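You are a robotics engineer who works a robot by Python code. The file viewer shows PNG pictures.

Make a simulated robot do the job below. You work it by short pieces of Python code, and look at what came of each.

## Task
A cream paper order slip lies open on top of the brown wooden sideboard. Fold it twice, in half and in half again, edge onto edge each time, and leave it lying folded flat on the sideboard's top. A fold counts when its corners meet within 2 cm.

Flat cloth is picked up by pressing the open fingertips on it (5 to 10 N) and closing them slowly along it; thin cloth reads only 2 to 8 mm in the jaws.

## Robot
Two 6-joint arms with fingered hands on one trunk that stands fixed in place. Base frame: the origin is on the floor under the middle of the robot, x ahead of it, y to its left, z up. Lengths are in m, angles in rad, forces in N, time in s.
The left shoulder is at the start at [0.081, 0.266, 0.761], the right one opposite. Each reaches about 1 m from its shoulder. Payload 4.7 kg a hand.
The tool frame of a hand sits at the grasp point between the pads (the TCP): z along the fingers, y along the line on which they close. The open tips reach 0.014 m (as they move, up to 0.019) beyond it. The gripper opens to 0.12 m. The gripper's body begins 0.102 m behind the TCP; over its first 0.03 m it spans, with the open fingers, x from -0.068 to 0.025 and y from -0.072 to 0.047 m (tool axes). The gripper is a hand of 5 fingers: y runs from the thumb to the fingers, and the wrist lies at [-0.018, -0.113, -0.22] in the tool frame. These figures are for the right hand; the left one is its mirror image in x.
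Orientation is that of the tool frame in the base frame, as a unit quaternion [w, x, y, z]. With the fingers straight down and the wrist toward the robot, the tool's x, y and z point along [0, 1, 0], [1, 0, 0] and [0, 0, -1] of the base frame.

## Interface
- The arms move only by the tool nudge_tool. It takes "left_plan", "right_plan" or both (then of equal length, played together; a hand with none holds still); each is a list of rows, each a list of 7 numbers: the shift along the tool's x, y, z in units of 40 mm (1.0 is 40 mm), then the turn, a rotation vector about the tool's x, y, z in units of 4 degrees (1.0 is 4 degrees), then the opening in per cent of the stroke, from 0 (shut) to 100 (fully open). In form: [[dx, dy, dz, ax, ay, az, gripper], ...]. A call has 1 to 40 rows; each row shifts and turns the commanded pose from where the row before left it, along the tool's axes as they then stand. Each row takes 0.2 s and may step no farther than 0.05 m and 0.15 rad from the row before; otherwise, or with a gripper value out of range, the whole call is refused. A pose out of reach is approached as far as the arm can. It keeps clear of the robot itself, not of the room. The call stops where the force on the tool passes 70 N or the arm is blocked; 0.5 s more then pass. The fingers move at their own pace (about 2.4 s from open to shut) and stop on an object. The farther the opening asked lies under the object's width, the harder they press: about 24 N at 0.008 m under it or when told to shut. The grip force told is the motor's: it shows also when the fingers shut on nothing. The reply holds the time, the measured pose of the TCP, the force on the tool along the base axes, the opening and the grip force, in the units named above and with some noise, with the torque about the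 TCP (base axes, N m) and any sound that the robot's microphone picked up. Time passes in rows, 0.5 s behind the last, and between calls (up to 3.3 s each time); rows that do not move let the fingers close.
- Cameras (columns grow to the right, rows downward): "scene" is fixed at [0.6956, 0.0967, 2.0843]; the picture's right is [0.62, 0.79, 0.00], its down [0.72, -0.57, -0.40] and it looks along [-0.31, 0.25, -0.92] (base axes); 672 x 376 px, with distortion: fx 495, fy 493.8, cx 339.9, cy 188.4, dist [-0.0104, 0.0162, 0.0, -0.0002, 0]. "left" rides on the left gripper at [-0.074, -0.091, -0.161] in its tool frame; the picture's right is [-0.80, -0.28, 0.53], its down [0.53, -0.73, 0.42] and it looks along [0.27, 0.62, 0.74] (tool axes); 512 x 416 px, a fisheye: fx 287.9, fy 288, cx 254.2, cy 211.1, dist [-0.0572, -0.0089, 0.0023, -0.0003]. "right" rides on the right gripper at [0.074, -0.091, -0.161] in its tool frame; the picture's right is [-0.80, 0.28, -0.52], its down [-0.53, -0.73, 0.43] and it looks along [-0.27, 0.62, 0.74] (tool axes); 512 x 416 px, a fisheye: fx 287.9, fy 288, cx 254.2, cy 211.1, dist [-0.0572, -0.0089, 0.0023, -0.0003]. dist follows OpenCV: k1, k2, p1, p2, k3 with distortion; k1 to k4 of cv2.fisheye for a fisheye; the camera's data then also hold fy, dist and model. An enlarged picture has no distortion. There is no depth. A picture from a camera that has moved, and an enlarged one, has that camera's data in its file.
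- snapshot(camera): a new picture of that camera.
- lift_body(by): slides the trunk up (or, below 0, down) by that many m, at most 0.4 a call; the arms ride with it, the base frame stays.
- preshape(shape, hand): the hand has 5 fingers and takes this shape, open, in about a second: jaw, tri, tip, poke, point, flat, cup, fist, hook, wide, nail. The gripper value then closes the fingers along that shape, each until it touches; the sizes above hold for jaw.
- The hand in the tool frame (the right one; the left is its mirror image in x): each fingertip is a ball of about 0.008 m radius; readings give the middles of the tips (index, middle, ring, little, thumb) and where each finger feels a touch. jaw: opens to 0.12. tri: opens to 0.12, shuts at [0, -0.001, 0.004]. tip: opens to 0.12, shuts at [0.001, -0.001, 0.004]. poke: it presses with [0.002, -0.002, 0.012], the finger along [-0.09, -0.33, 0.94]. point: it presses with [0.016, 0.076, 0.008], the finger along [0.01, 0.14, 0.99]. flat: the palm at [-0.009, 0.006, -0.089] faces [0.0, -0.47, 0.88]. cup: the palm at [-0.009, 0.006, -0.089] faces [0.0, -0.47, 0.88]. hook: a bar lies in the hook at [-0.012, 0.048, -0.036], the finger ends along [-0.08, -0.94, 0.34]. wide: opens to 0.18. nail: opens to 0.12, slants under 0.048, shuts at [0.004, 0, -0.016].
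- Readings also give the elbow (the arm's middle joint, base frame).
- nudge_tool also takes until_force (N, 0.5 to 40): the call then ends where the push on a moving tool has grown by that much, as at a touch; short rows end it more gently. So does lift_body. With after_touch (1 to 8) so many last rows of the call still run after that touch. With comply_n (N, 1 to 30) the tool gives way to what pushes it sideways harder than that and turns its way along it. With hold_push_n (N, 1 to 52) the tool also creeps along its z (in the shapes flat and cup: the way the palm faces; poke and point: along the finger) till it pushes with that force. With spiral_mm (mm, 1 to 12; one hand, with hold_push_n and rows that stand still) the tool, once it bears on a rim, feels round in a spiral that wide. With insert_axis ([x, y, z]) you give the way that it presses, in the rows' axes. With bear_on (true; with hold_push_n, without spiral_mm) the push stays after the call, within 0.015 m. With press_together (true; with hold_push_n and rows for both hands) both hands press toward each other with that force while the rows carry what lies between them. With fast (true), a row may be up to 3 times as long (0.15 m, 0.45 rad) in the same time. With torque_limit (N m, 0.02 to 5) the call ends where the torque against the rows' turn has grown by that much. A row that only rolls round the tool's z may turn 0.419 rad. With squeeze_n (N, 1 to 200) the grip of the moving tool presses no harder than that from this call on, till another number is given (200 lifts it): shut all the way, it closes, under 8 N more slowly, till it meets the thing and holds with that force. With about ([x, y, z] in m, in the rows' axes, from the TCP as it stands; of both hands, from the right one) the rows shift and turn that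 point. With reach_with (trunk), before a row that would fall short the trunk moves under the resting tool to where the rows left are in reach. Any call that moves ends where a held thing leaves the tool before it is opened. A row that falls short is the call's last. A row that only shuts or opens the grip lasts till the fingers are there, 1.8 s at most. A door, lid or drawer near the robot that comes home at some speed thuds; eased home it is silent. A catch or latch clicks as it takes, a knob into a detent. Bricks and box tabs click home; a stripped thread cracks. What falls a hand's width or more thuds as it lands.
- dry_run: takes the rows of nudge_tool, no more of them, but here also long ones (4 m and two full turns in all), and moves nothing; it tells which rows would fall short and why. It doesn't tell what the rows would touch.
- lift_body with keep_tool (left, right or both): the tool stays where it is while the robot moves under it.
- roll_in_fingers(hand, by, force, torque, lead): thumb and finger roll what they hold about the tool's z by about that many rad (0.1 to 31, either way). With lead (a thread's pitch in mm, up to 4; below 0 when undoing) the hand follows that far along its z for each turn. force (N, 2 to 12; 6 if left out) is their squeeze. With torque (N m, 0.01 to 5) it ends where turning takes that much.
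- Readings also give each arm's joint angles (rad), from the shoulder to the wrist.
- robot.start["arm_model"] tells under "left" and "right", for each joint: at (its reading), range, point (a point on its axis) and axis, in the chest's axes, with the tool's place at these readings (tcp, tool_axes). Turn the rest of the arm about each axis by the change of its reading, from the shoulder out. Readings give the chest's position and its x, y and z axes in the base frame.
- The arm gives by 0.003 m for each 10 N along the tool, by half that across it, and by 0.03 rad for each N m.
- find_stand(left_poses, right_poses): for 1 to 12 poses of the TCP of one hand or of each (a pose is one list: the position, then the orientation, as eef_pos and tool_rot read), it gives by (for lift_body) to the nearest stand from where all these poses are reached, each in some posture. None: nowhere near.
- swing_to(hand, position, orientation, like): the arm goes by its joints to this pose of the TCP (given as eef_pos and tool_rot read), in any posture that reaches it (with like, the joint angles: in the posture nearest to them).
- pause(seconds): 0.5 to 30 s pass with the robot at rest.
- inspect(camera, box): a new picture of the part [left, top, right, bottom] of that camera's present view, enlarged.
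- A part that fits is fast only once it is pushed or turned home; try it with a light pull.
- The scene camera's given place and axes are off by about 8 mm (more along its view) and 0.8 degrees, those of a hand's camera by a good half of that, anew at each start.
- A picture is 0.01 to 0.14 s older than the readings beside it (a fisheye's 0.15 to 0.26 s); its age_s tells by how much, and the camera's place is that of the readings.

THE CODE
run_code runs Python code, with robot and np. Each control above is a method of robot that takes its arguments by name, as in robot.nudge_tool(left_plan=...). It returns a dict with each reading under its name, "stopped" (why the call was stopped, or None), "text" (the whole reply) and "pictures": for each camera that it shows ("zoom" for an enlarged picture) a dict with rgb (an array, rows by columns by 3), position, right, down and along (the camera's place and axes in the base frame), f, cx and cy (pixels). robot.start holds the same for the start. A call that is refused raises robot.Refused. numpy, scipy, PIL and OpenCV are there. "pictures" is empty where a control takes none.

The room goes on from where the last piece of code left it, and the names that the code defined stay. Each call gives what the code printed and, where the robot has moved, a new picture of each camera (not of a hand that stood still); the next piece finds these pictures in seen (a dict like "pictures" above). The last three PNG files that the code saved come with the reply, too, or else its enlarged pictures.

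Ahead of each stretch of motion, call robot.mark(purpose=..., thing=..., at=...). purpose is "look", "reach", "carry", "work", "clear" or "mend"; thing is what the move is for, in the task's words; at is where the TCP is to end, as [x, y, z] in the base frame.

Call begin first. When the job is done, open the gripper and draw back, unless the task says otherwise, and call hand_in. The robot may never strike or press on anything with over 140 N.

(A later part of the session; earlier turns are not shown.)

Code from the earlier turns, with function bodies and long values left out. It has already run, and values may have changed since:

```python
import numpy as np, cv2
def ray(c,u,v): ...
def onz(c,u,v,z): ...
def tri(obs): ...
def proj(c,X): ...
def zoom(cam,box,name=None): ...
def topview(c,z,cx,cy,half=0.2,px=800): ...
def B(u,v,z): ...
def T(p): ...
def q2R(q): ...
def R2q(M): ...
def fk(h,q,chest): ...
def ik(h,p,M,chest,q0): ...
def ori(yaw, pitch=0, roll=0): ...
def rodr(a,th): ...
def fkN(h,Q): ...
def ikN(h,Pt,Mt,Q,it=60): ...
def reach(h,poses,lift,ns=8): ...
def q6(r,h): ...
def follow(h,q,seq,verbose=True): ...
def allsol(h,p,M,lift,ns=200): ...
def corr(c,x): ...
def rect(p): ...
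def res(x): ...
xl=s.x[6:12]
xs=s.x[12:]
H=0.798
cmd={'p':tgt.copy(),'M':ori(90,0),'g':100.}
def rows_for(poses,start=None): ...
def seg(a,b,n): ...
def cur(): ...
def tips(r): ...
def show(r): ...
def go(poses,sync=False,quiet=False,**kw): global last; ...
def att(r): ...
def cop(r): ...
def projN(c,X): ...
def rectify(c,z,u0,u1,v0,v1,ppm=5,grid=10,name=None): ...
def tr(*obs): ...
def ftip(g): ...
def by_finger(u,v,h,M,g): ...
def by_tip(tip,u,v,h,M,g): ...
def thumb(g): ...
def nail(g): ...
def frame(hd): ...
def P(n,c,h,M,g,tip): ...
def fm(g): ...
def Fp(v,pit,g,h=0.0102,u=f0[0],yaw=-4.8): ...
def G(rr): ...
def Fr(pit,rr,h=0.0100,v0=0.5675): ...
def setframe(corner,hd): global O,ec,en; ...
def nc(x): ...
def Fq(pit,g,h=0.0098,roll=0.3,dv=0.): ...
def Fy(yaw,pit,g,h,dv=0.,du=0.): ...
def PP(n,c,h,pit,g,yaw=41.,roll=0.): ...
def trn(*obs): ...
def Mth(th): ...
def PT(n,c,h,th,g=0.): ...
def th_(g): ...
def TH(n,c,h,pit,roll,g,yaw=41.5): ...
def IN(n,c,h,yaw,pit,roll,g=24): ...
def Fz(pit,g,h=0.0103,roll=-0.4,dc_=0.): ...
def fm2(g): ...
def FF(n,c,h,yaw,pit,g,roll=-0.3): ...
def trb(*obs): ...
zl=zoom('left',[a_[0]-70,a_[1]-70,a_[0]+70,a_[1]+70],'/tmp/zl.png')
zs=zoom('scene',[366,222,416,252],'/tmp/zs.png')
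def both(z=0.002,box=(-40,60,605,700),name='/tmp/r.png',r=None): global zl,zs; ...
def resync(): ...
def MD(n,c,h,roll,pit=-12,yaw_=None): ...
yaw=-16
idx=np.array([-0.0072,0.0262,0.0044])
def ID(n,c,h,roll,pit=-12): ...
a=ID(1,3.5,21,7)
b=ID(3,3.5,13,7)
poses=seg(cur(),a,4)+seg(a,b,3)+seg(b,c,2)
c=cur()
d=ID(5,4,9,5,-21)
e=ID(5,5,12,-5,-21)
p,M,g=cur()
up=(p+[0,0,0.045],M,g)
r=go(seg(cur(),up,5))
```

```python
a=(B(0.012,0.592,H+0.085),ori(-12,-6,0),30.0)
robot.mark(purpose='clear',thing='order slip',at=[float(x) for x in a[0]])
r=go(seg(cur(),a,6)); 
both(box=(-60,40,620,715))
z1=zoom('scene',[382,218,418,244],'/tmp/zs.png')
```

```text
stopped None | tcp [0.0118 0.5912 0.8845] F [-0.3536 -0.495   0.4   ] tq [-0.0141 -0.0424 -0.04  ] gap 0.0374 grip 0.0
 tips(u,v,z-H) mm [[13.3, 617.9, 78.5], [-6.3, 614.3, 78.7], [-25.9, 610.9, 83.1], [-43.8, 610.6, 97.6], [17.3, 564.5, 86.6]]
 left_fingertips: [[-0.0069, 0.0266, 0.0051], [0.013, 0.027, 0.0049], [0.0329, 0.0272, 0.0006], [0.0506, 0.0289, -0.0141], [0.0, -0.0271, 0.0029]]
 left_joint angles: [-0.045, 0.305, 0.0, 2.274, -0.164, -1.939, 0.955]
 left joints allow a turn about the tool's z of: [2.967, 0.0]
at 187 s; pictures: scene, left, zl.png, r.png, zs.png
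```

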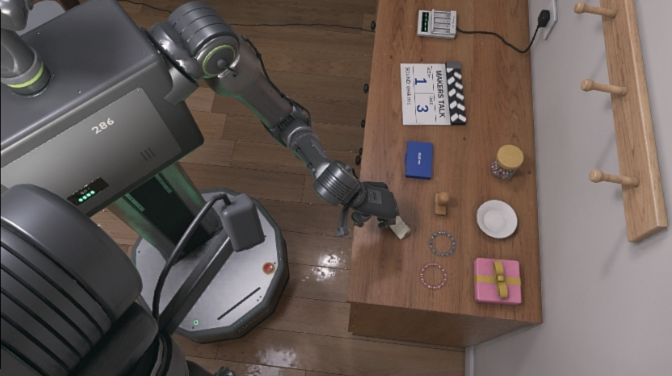

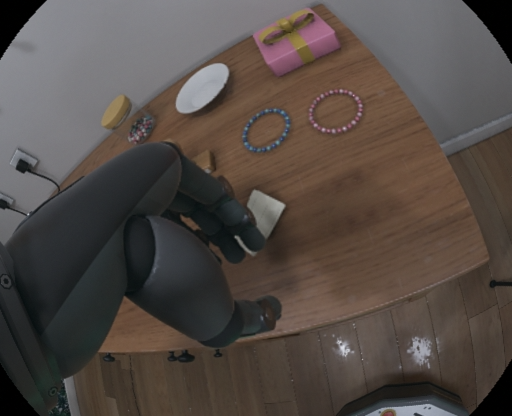

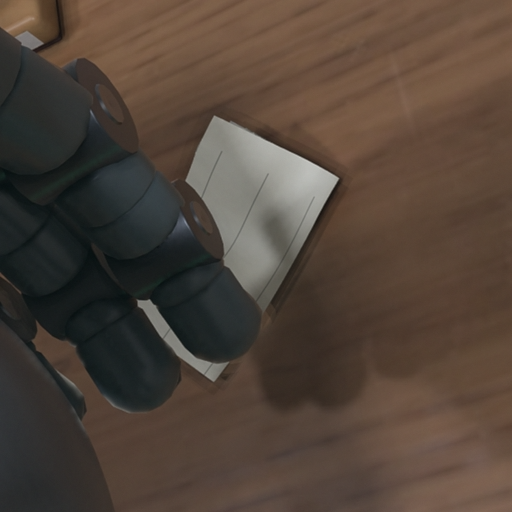

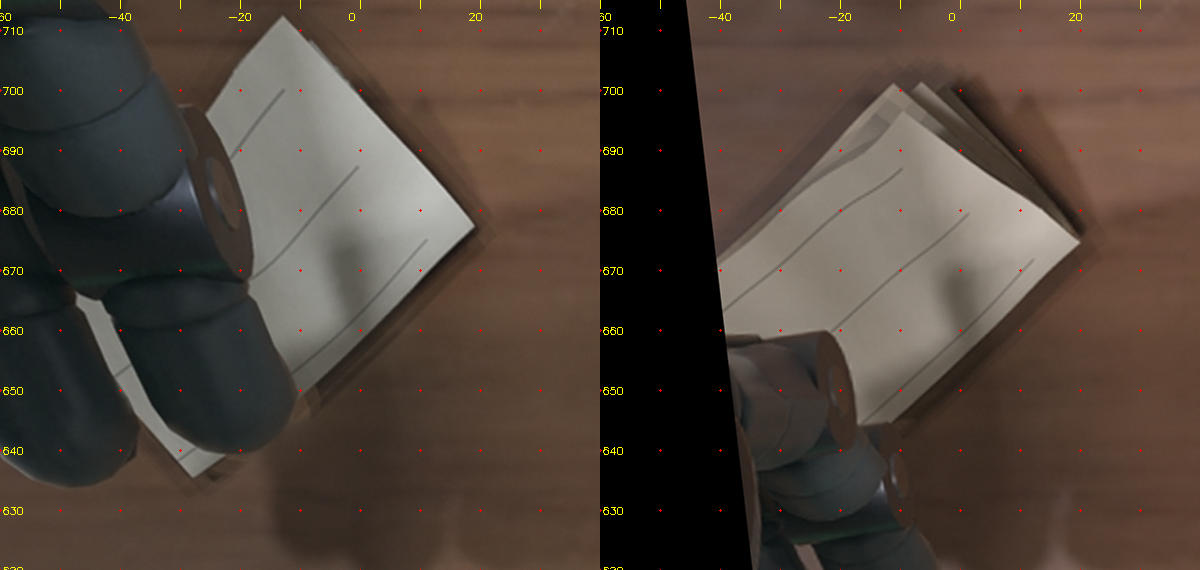

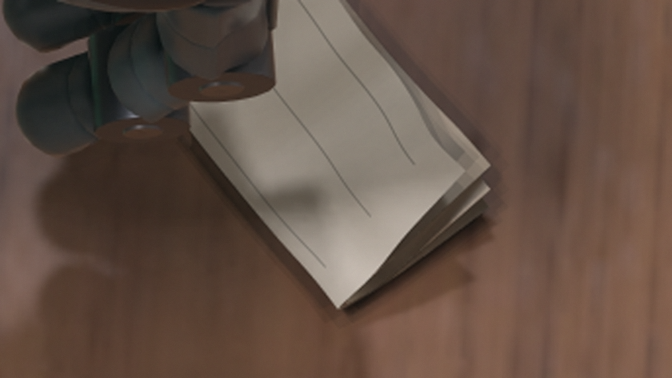

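```python
cl=corr(zl,xl); cs=corr(z1,xs)
print('crease',trb((cl,340,178),(cs,339,308)))
print('top',trb((cl,214,116),(cs,465,169)))
print('line1 end',trb((cl,313,197),(cs,325,266)))
print('line2 end',trb((cl,268,174),(cs,370,216)))
print('line3 end',trb((cl,222,151),(cs,414,164)))
for nm,p_ in [('bottom',(489,209)),('2nd',(490,188)),('3rd',(491,165)),('top',(465,169)),('crease',(339,308))]:
    print(nm,[np.round(T(onz(cs,*p_,H+h))[:2]*1000,1).tolist() for h in (0,0.005,0.01,0.015,0.02,0.025)])
z2=zoom('left',[240,180,296,236],'/tmp/b.png')
z3=zoom('scene',[398,226,416,240],'/tmp/a.png')
```

```text
crease (array([ 21.2, 674.6,   6.6]), np.float64(0.3))
top (array([ -0.8, 693.8,  28.7]), np.float64(0.2))
line1 end (array([ 13.9, 671.3,   8.9]), np.float64(0.6))
line2 end (array([  6.1, 678.1,  17.1]), np.float64(0.4))
line3 end (array([ -1.6, 684.7,  26. ]), np.float64(0.2))
bottom [[-3.1, 701.8], [-1.4, 701.2], [0.3, 700.7], [2.0, 700.1], [3.6, 699.6], [5.3, 699.0]]
2nd [[-7.2, 701.7], [-5.5, 701.2], [-3.8, 700.6], [-2.1, 700.1], [-0.4, 699.5], [1.3, 699.0]]
3rd [[-11.7, 701.6], [-10.0, 701.1], [-8.3, 700.5], [-6.6, 700.0], [-4.9, 699.4], [-3.2, 698.9]]
top [[-10.4, 696.8], [-8.7, 696.3], [-7.0, 695.8], [-5.3, 695.2], [-3.6, 694.7], [-1.9, 694.2]]
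crease [[19.4, 675.2], [21.0, 674.8], [22.6, 674.3], [24.2, 673.9], [25.8, 673.4], [27.4, 673.0]]
at 187 s; pictures: b.png, a.png
```

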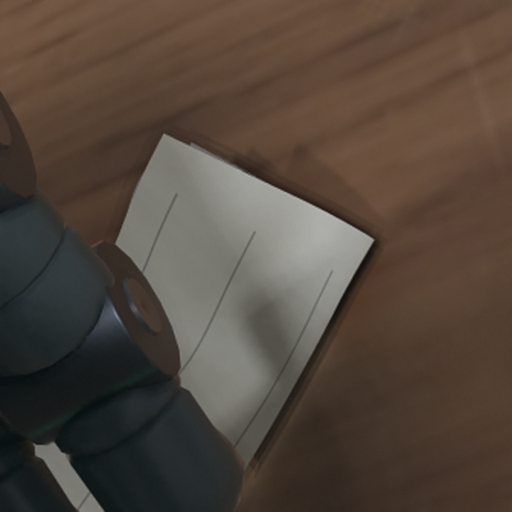

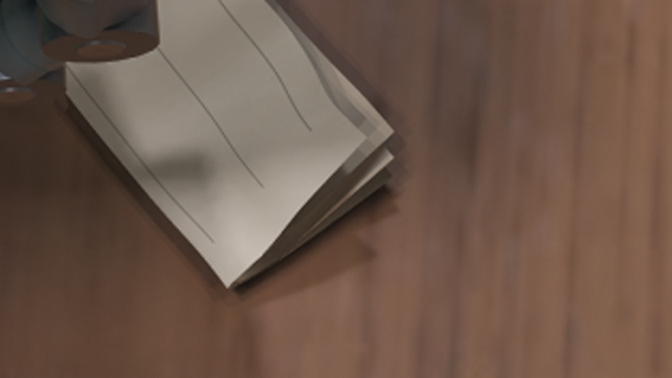

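```python
resync()
O=np.array([0.0205,0.6748]); en,ec=frame(-41.3); yaw=-10
a0=ID(3,5,48,9); a=ID(6,4,23,9); b=ID(8.5,4,13.5,9); c=ID(8.5,4,9,9)
poses=seg(cur(),a0,5)+seg(a0,a,4)+seg(a,b,3)+seg(b,c,2)
print(robot.dry_run(left_plan=rows_for(poses))['text'])
robot.mark(purpose='work',thing='order slip (press the second crease)',at=[float(x) for x in c[0]])
r=go(poses)
print([nc(t) for t in tips(r)], cop(r))
both(box=(-60,40,620,715))
```

```text
every row is in reach
left fingertips at the last pose, as now bent (base frame): [[0.488, 0.472, 0.805], [0.473, 0.485, 0.808], [0.458, 0.497, 0.815], [0.448, 0.51, 0.831], [0.453, 0.434, 0.819]]
stopped None | tcp [0.0101 0.6563 0.8204] F [-1.9092  0.0707 10.7   ] tq [ 0.2404 -0.0283  0.07  ] gap 0.0358 grip 0.0
 tips(u,v,z-H) mm [[12.4, 678.3, 13.3], [-7.8, 678.6, 14.5], [-26.8, 677.7, 21.3], [-42.7, 680.1, 37.9], [14.4, 629.5, 25.0]]
 left_fingertips: [[-0.0068, 0.0227, 0.0036], [0.0131, 0.0262, 0.0048], [0.0329, 0.0272, 0.0006], [0.0506, 0.0289, -0.0141], [0.0, -0.0271, 0.0029]]
 left_touch: [[-0.0103, 0.0239, 0.0134], -, -, -, -]
 left_joint angles: [0.065, 0.387, 0.0, 1.916, -0.059, -1.833, 0.899]
 left joints allow a turn about the tool's z of: [2.793, -0.349]
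[array([8. , 3.7]), array([21.5, 18.7]), array([33.4, 33.6]), array([45.7, 44. ]), array([-30. ,  34.5])] [0.0051 0.0224]
at 190 s; pictures: scene, left, zl.png, zs.png, r.png
```

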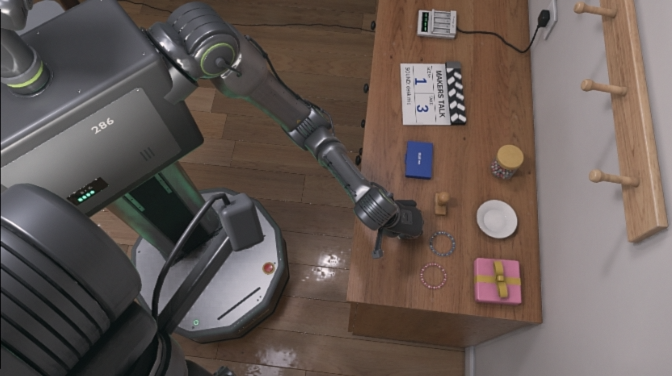

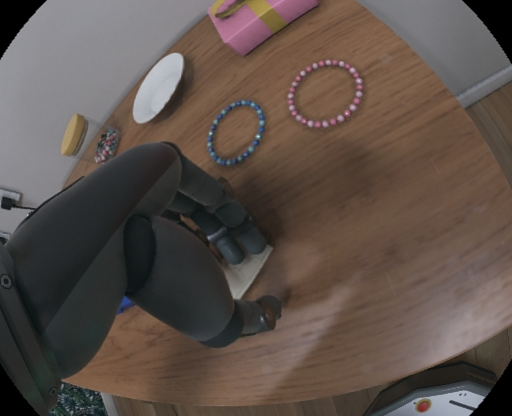

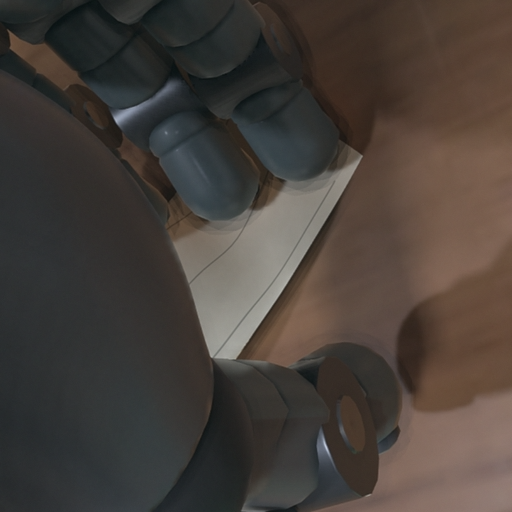

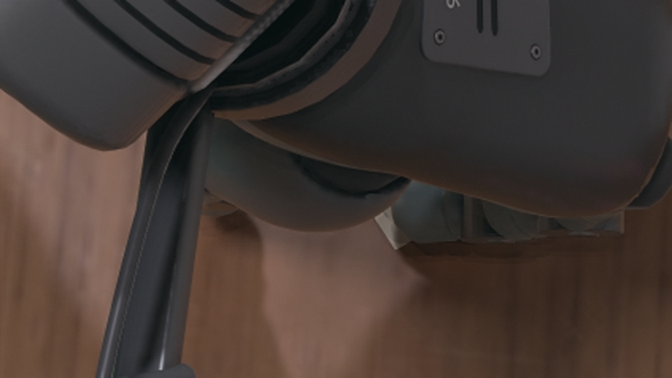

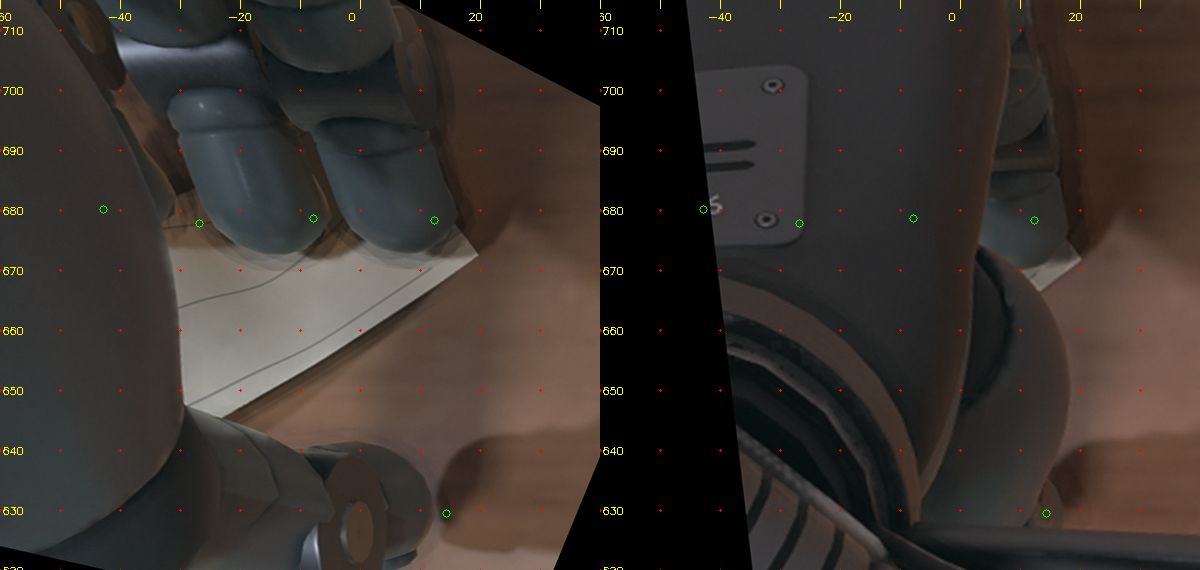

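```python
c=cur(); d=ID(7.5,5.5,9,5,-4)
robot.mark(purpose='work',thing='order slip (press the second crease)',at=[float(x) for x in d[0]])
r=go([c]*4+seg(c,d,4)+[d]*3,hold_push_n=25)
print([nc(t) for t in tips(r)], cop(r))
both(box=(-60,40,620,715),name='/tmp/r0.png')
p,M,g=cur(); up=(p+[0,0,0.03],M,g); up2=(up[0]+B(-0.004,-0.022,0.022),ori(-10,-8,0),g)
r=go(seg(cur(),up,6)+seg(up,up2,3)); resync()
print([nc(t) for t in tips(r)])
both(box=(-60,40,620,715))
```

```text
stopped None | tcp [0.0093 0.6505 0.8158] F [-1.8385 -6.9296 23.3   ] tq [ 0.5303 -0.0354  0.02  ] gap 0.0383 grip 0.1
 tips(u,v,z-H) mm [[11.7, 677.0, 12.3], [-7.8, 673.8, 13.6], [-27.8, 671.7, 18.5], [-44.4, 671.3, 34.4], [13.7, 623.6, 16.2]]
 left_mean force: [-5.77, -1.87, 23.42]
 left_fingertips: [[-0.0073, 0.0259, 0.0037], [0.0125, 0.0261, 0.0039], [0.0329, 0.0272, 0.0006], [0.0506, 0.0289, -0.0141], [0.0, -0.0271, 0.0029]]
 left_touch: [[-0.0122, 0.0269, 0.0144], -, -, -, -]
 left_joint angles: [-0.024, 0.314, 0.0, 1.986, -0.222, -1.676, 0.923]
 left joints allow a turn about the tool's z of: [2.967, -0.524]
[array([7.4, 5.2]), array([17.9, 21.9]), array([29.5, 38.3]), array([40.2, 51.1]), array([-34. ,  38.9])] [0.0032 0.0259]
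stopped None | tcp [0.0041 0.6269 0.8568] F [0.0707 0.3536 0.3   ] tq [ 0.0212  0.0071 -0.01  ] gap 0.0384 grip 0.2
 tips(u,v,z-H) mm [[7.9, 653.0, 51.1], [-13.3, 649.4, 50.8], [-33.0, 647.6, 54.4], [-51.0, 648.4, 68.8], [8.8, 600.1, 59.9]]
 left_fingertips: [[-0.0083, 0.0259, 0.0039], [0.0132, 0.0261, 0.0043], [0.0329, 0.0272, 0.0006], [0.0506, 0.0289, -0.0141], [0.0, -0.0271, 0.0029]]
 left_joint angles: [-0.038, 0.415, 0.0, 2.145, -0.012, -1.829, 1.018]
 left joints allow a turn about the tool's z of: [2.967, -0.175]
[array([-8. , 23.8]), array([ 3.3, 42.1]), array([14.9, 58.1]), array([27.3, 71.2]), array([-48.4,  58.1])]
at 195 s; pictures: scene, left, zl.png, zs.png, r.png
```

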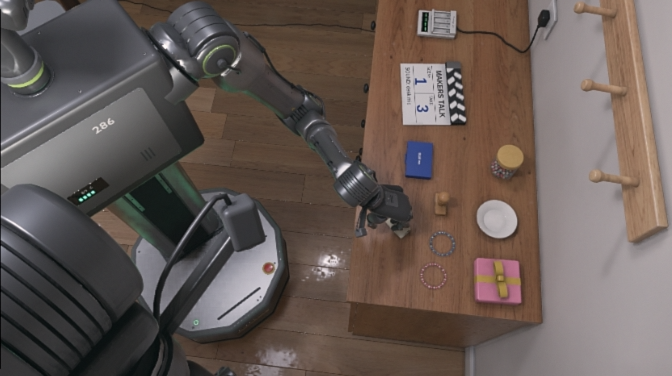

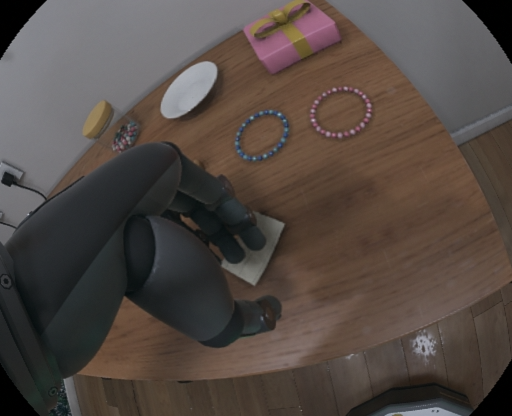

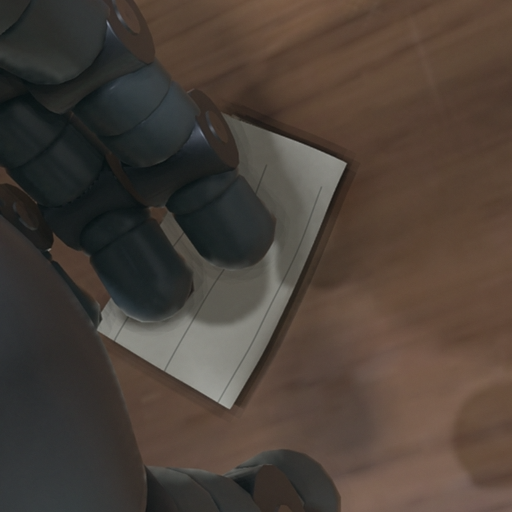

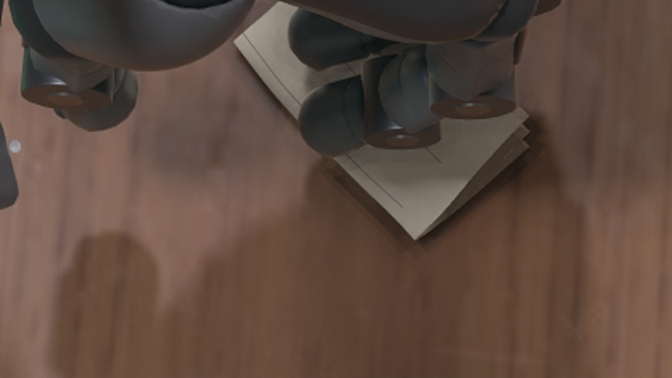

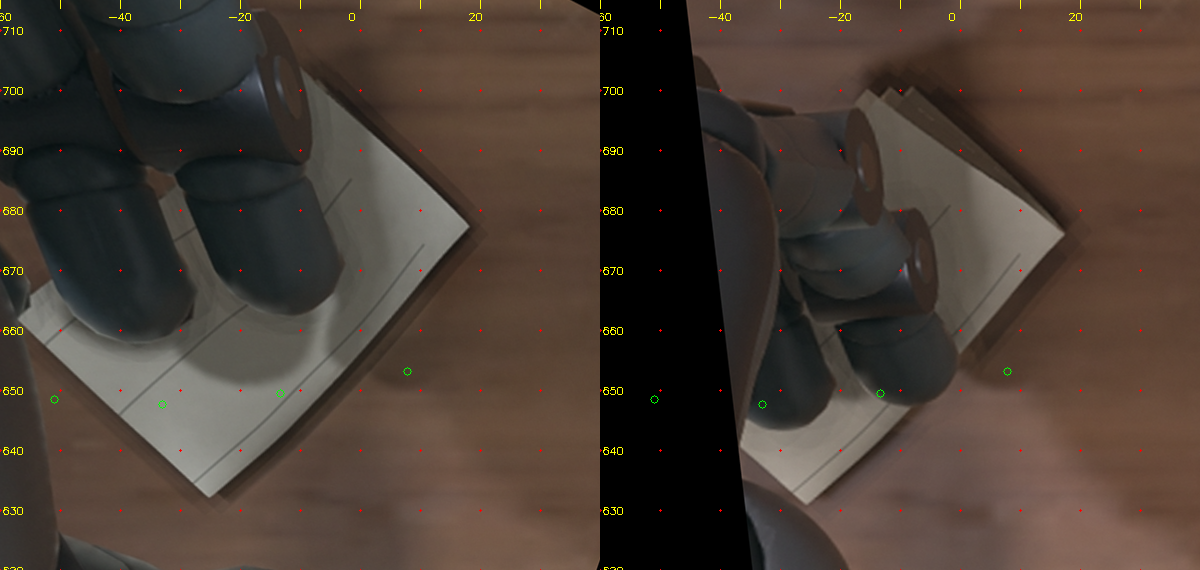

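```python
z3=zoom('scene',[396,224,416,240],'/tmp/a.png')
z2=zoom('left',[235,195,295,255],'/tmp/b.png')
cl=corr(zl,xl); cs=corr(zs,xs)
print('crease R',trb((cl,347,163),(cs,416,240)))
print('crease L',trb((cl,230,408),(cs,234,41)))
print('line1 end',trb((cl,321,186),(cs,402,207)))
print('line2 end',trb((cl,267,165),(cs,441,163)))
```

```text
crease R (array([ 18.6, 676.2,   4.5]), np.float64(0.4))
crease L (array([-24.5, 631.5,   4. ]), np.float64(0.6))
line1 end (array([ 11.9, 672.3,   6.9]), np.float64(0.4))
line2 end (array([  2.4, 680. ,  12.5]), np.float64(0.5))
at 195 s; pictures: a.png, b.png
```

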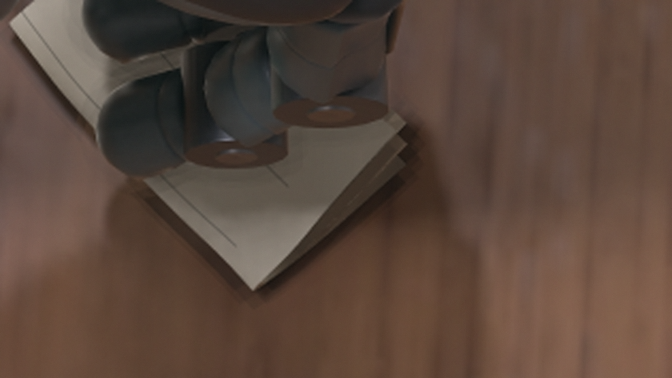

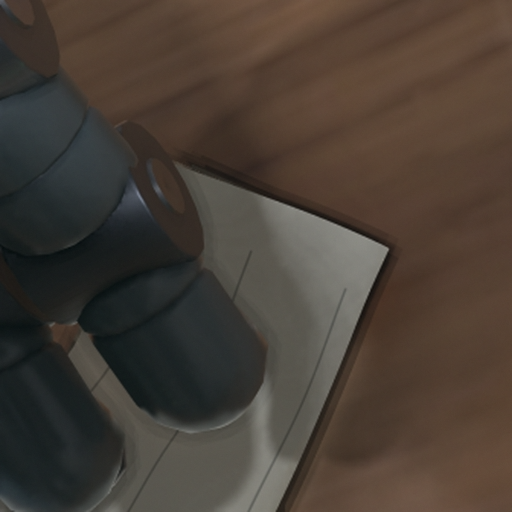

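View /tmp/r0.png

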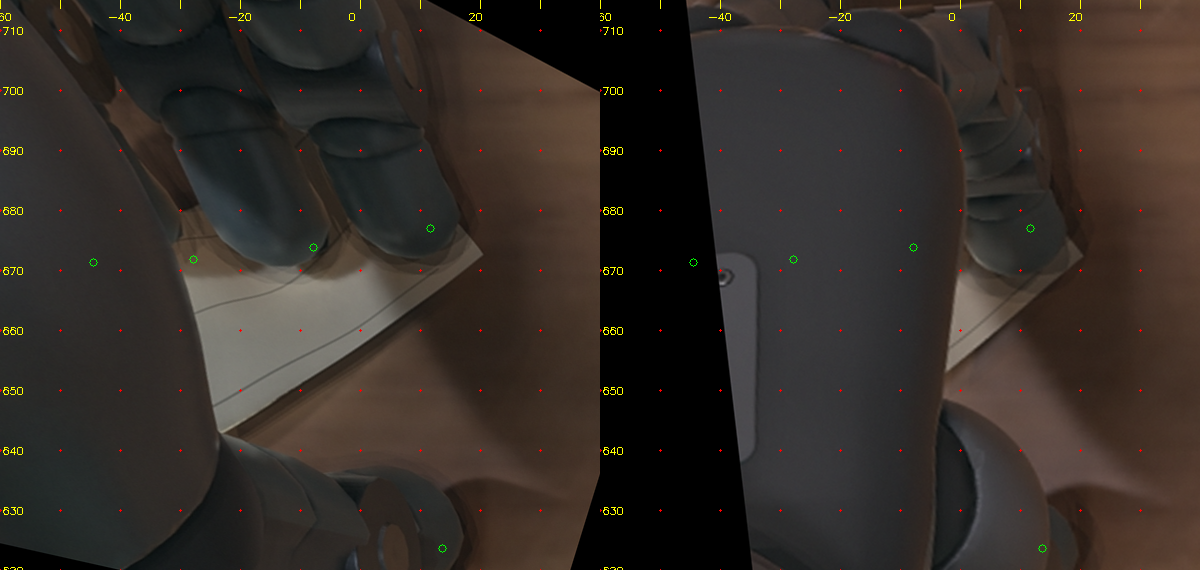

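```python
resync()
O=np.array([0.0183,0.6762]); en,ec=frame(-46); yaw=-14
a0=ID(3,13,40,3); a=ID(5,13,21,3); b=ID(7,13,14,3); c=ID(7,13,10.5,3)
yaw=26
d=ID(-6,19,10.5,3)     # turned by 40 degrees and drawn a little toward the front
poses=seg(cur(),a0,2)+seg(a0,a,3)+seg(a,b,3)+seg(b,c,2)+seg(c,d,7)
print(robot.dry_run(left_plan=rows_for(poses))['text'])
robot.mark(purpose='work',thing='order slip (press the second crease)',at=[float(x) for x in d[0]])
r=go(poses)
print([nc(t) for t in tips(r)], cop(r))
both(box=(-55,45,610,705))
```

```text
every row is in reach
left fingertips at the last pose, as now bent (base frame): [[0.474, 0.458, 0.809], [0.467, 0.478, 0.81], [0.462, 0.498, 0.815], [0.462, 0.516, 0.829], [0.422, 0.449, 0.822]]
stopped None | tcp [-0.0059  0.6401  0.8211] F [0.7778 0.3536 3.9   ] tq [ 0.0919 -0.0212  0.    ] gap 0.0372 grip 0.0
 tips(u,v,z-H) mm [[10.7, 659.3, 12.9], [-7.1, 668.2, 14.2], [-23.7, 678.6, 18.6], [-36.7, 690.4, 33.6], [-18.0, 615.8, 25.9]]
 left_fingertips: [[-0.0068, 0.0262, 0.0045], [0.0132, 0.0261, 0.0043], [0.0329, 0.0272, 0.0006], [0.0506, 0.0289, -0.0141], [0.0, -0.0271, 0.0029]]
 left_joint angles: [-0.087, 0.548, 0.0, 2.016, 0.312, -1.506, 0.489]
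 left joints allow a turn about the tool's z of: [2.094, -1.047]
[array([-6.3, 17.4]), array([12.8, 23.4]), array([31.9, 27.4]), array([49.5, 28. ]), array([-15.9,  68.7])] [0.0026 0.0223]
at 199 s; pictures: scene, left, zl.png, zs.png, r.png
```

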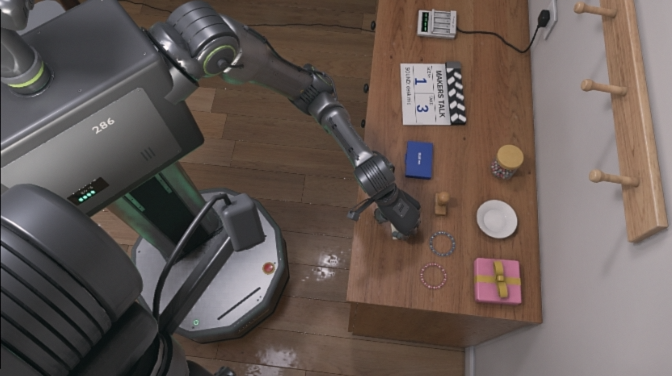

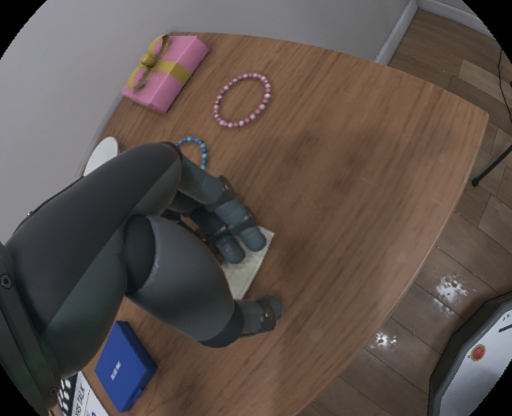

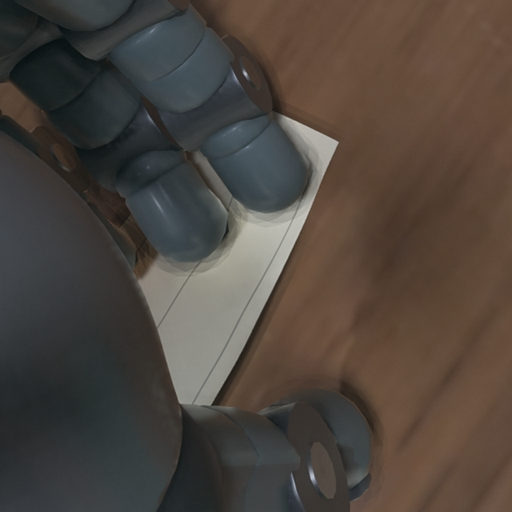

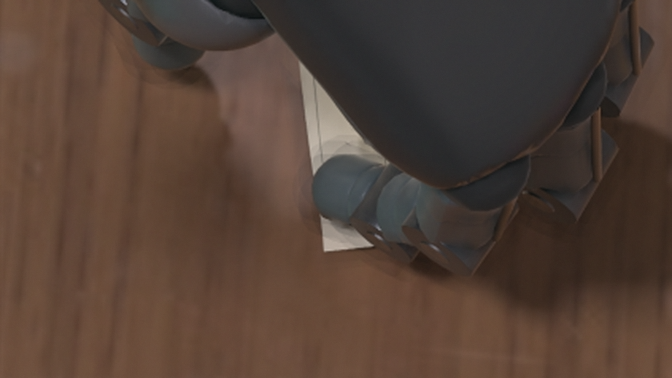

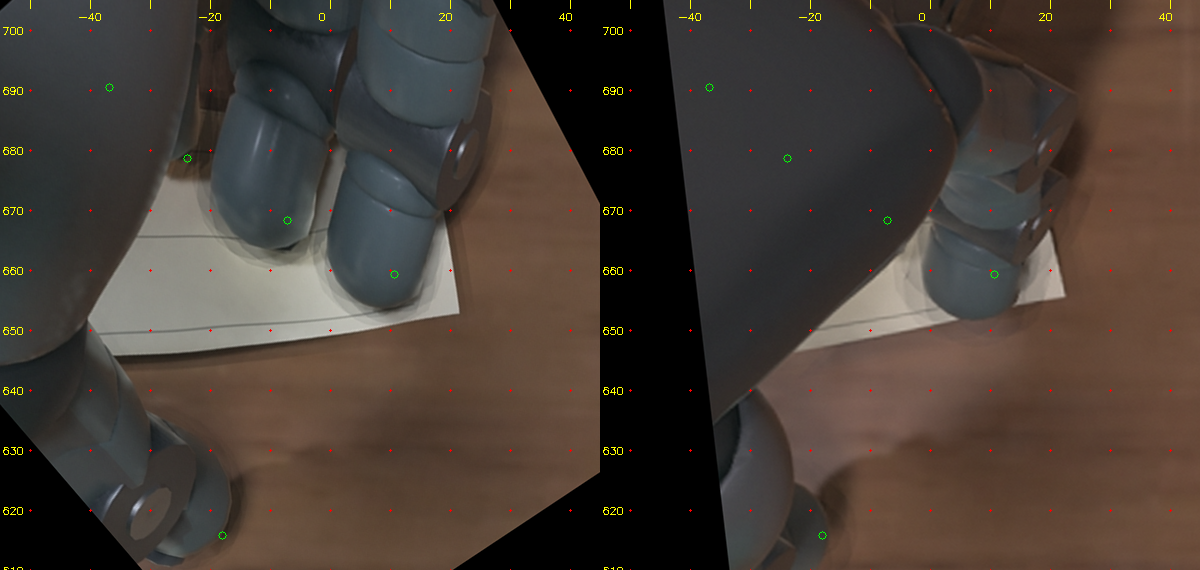

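```python
O=np.array([0.022,0.6543]); en,ec=frame(-10); yaw=26
print(nc(T(cmd['p']+cmd['M']@idx)))
n0,c0=nc(T(cmd['p']+cmd['M']@idx))
c=cur(); d=ID(n0+1,c0-1,10.5,8,-16)
robot.mark(purpose='work',thing='order slip (press the second crease)',at=[float(x) for x in d[0]])
r=go(seg(c,d,4)+[d]*5,hold_push_n=27)
print([nc(t) for t in tips(r)], cop(r))
both(box=(-55,45,610,705),name='/tmp/r0.png')
p,M,g=cur(); up=(p+[0,0,0.032],M,g); yaw=-10; up2=ID(0,20,52,0)
r=go(seg(cur(),up,6)+seg(up,up2,6)); resync()
print([nc(t) for t in tips(r)])
both(box=(-55,45,610,705))
```

```text
[ 6.2 11.7]
stopped None | tcp [-0.0042  0.6433  0.821 ] F [-0.7778  4.3134 28.1   ] tq [ 0.5162 -0.4313  0.05  ] gap 0.0366 grip 0.0
 tips(u,v,z-H) mm [[10.8, 660.8, 12.2], [-5.0, 672.2, 12.9], [-21.5, 682.3, 19.9], [-32.9, 694.4, 35.8], [-16.5, 619.3, 26.9]]
 left_mean force: [4.54, 3.36, 27.96]
 left_fingertips: [[-0.0064, 0.0243, 0.0042], [0.0129, 0.0272, 0.0052], [0.0329, 0.0272, 0.0006], [0.0506, 0.0289, -0.0141], [0.0, -0.0271, 0.0029]]
 left_touch: [[-0.0124, 0.024, 0.0139], -, -, -, -]
 left_joint angles: [-0.037, 0.51, 0.0, 1.984, 0.253, -1.592, 0.415]
 left joints allow a turn about the tool's z of: [2.094, -1.047]
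[array([8.3, 9.9]), array([22.3, 23.5]), array([35.1, 37.9]), array([49. , 47.1]), array([-27.8,  44. ])] [0.015  0.0157]
stopped None | tcp [-0.0049  0.6203  0.8496] F [ 0.2828 -0.1414 -0.4   ] tq [-0.0071 -0.0212  0.03  ] gap 0.0384 grip 0.0
 tips(u,v,z-H) mm [[-2.5, 645.0, 41.7], [-22.4, 643.2, 42.5], [-41.9, 640.7, 45.4], [-60.1, 642.4, 59.5], [0.2, 593.3, 54.6]]
 left_fingertips: [[-0.0067, 0.0255, 0.0046], [0.0132, 0.0269, 0.0036], [0.0329, 0.0272, 0.0006], [0.0506, 0.0289, -0.0141], [-0.0004, -0.0275, 0.0028]]
 left_joint angles: [-0.052, 0.456, 0.0, 2.122, 0.086, -1.822, 1.056]
 left joints allow a turn about the tool's z of: [2.967, -0.175]
[array([-4.9, 25.7]), array([-3.2, 45.6]), array([-2.3, 65.3]), array([ 2.5, 83. ]), array([-56.3,  32.1])]
at 205 s; pictures: scene, left, zl.png, zs.png, r.png
```

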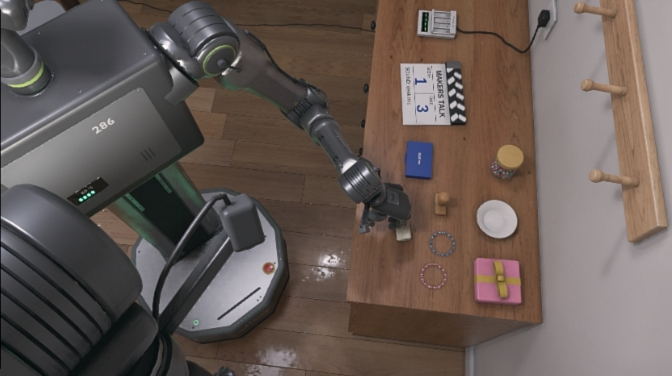

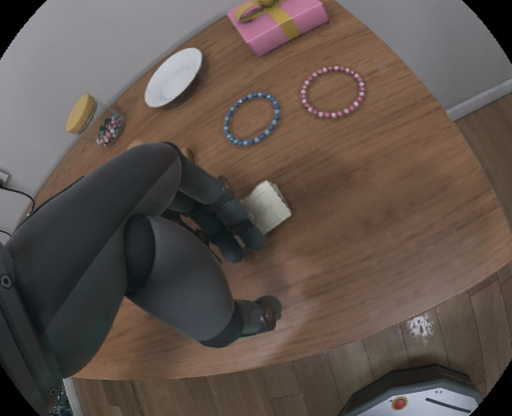

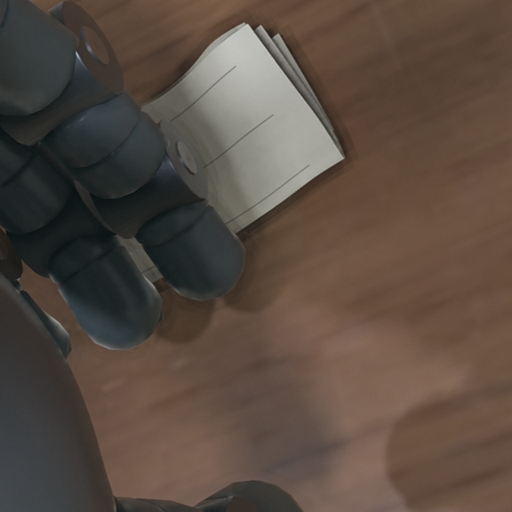

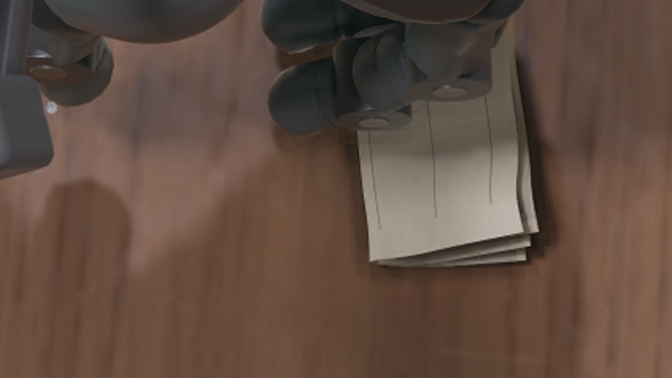

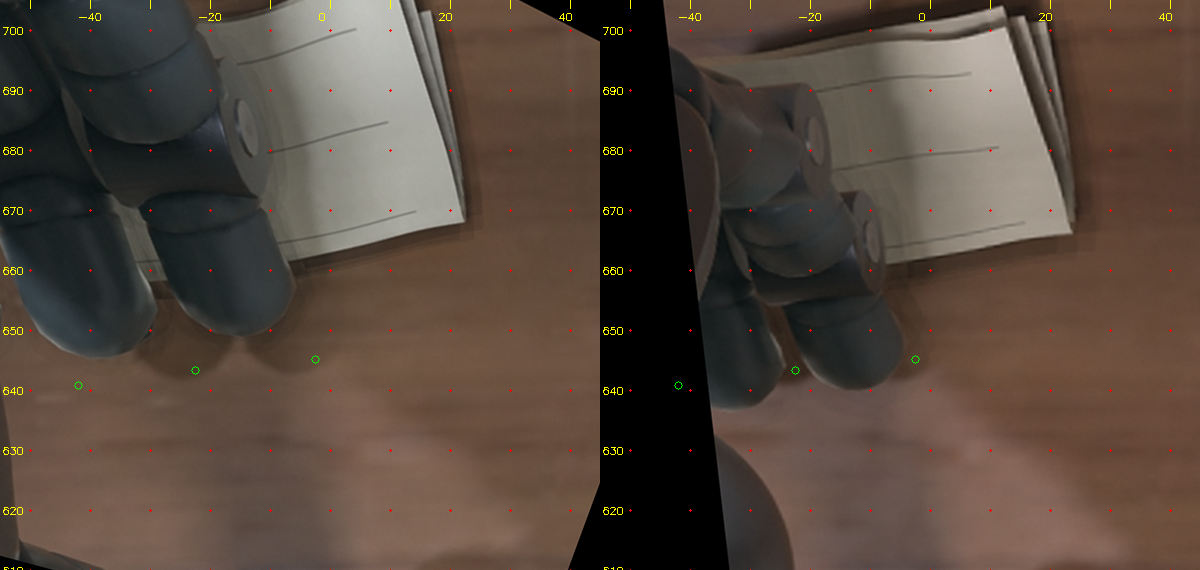

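```python
cl=corr(zl,xl); cs=corr(zs,xs)
for nm,pa,pb in [('crease',(344,157),(370,261)),('bottom',(278,34),(526,261)),('2nd',(261,25),(530,246)),('top',(246,23),(523,233)),('l1',(309,165),(381,229)),('l2',(273,114),(436,217)),('l3',(235,67),(491,204))]:
    print(nm,trb((cl,*pa),(cs,*pb)))
z3=zoom('scene',[395,230,413,243],'/tmp/a.png')
z2=zoom('left',[255,175,300,220],'/tmp/b.png')
```

```text
crease (array([ 24.4, 666.1,   6.9]), np.float64(0.7))
bottom (array([ 18.5, 701.7,   3.8]), np.float64(1.5))
2nd (array([ 17.5, 701.5,  11.6]), np.float64(1.4))
top (array([ 17.1, 698.8,  20.1]), np.float64(1.6))
l1 (array([ 16.1, 668.1,   5.8]), np.float64(0.8))
l2 (array([ 13.9, 679.7,  12.7]), np.float64(0.9))
l3 (array([ 10.8, 691.3,  18. ]), np.float64(1.2))
at 205 s; pictures: a.png, b.png
```

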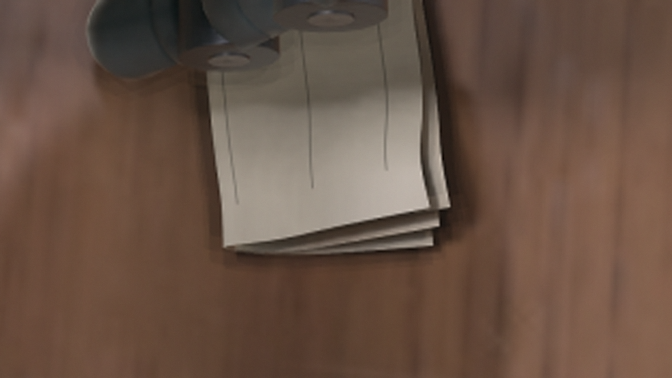

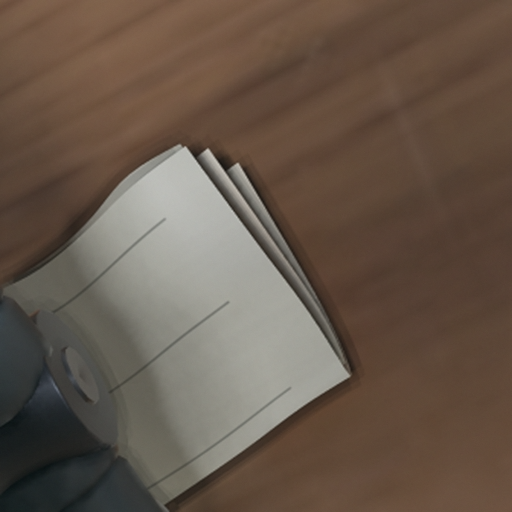

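```python
resync()
O=np.array([0.0237,0.6663]); en,ec=frame(-9.5); yaw=-9.5
a0=ID(4,20,34,0,-9); a=ID(6.5,20,20,0,-9); b=ID(8.5,20,14,0,-9); c=ID(8.5,20,10.5,0,-9); d=ID(-14,20,10.5,0,-9)
poses=seg(cur(),a0,2)+seg(a0,a,2)+seg(a,b,3)+seg(b,c,2)+seg(c,d,4)
print(robot.dry_run(left_plan=rows_for(poses))['text'])
robot.mark(purpose='work',thing='order slip (press the second crease)',at=[float(x) for x in d[0]])
r=go(poses)
print([nc(t) for t in tips(r)], cop(r))
both(box=(-55,45,610,705))
```

```text
every row is in reach
left fingertips at the last pose, as now bent (base frame): [[0.464, 0.455, 0.805], [0.449, 0.467, 0.806], [0.433, 0.479, 0.81], [0.421, 0.493, 0.824], [0.428, 0.416, 0.816]]
stopped None | tcp [0.0043 0.6253 0.8194] F [-0.9899  1.6971  7.9   ] tq [ 0.2828  0.0566 -0.01  ] gap 0.0364 grip 0.0
 tips(u,v,z-H) mm [[6.7, 652.2, 11.7], [-12.7, 649.1, 12.3], [-32.5, 646.4, 16.7], [-50.6, 647.3, 31.0], [9.0, 598.7, 23.6]]
 left_fingertips: [[-0.0067, 0.0273, 0.0057], [0.0129, 0.0273, 0.0051], [0.0329, 0.0272, 0.0006], [0.0506, 0.0289, -0.0141], [-0.0003, -0.027, 0.0018]]
 left_joint angles: [-0.07, 0.374, 0.0, 2.059, -0.044, -1.705, 0.997]
 left joints allow a turn about the tool's z of: [2.967, -0.524]
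[array([-11.1,  19.1]), array([-11. ,  38.7]), array([-10.4,  58.7]), array([-6.5, 76.5]), array([-64.2,  25.6])] [-0.0054  0.0328]
at 208 s; pictures: scene, left, zl.png, zs.png, r.png
```

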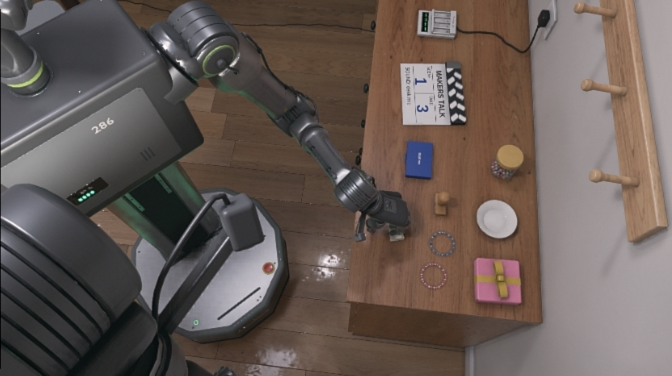

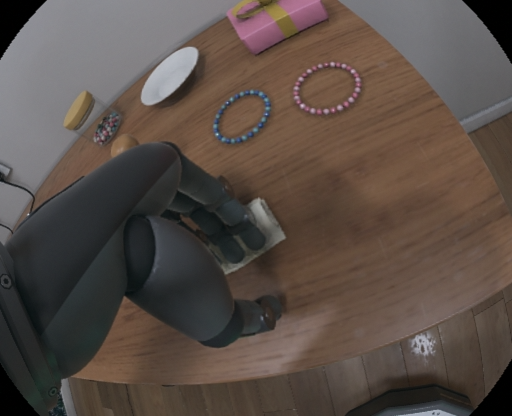

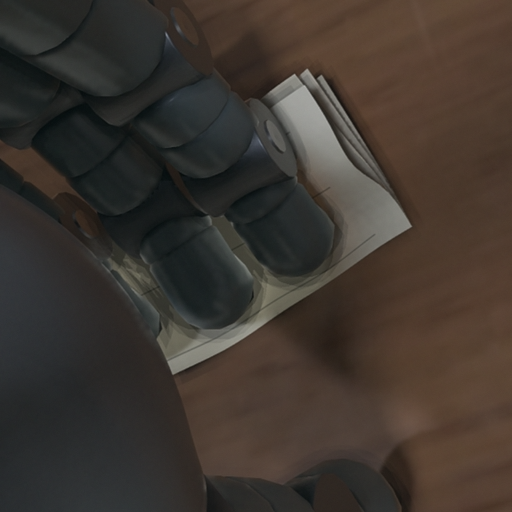

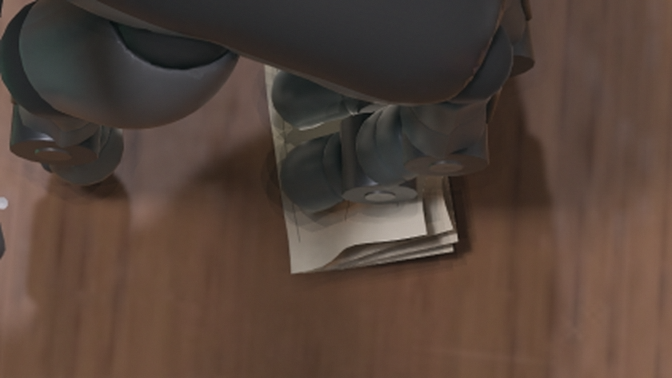

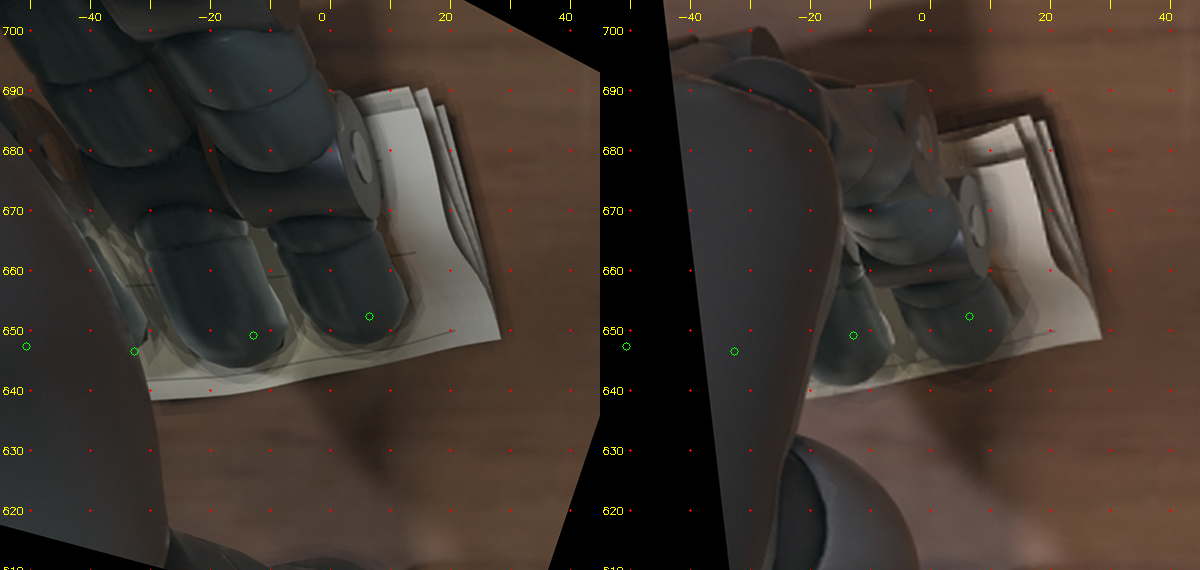

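```python
d2=ID(-9.5,20,10.8,0,-9)
robot.mark(purpose='work',thing='order slip (press the second crease)',at=[float(x) for x in d2[0]])
r=go(seg(cur(),d2,3))
print([nc(t) for t in tips(r)], cop(r))
both(box=(-55,45,610,705))
```

```text
stopped None | tcp [0.0037 0.6295 0.8187] F [ 1.9092 -1.7678  7.7   ] tq [ 0.1838  0.     -0.02  ] gap 0.0363 grip 0.0
 tips(u,v,z-H) mm [[7.0, 653.4, 12.9], [-12.7, 650.2, 13.1], [-33.1, 650.5, 15.9], [-51.3, 651.5, 30.1], [8.4, 602.9, 23.1]]
 left_fingertips: [[-0.0072, 0.024, 0.0042], [0.0128, 0.024, 0.0039], [0.0329, 0.0272, 0.0006], [0.0506, 0.0289, -0.0141], [-0.0003, -0.027, 0.0018]]
 left_joint angles: [-0.066, 0.384, 0.0, 2.049, -0.026, -1.702, 1.004]
 left joints allow a turn about the tool's z of: [2.967, -0.524]
[array([-10. ,  18.6]), array([-9.9, 38.6]), array([-6.2, 58.7]), array([-2.2, 76.4]), array([-60. ,  25.6])] [-0.0035  0.0271]
at 209 s; pictures: scene, zl.png, zs.png, r.png
```

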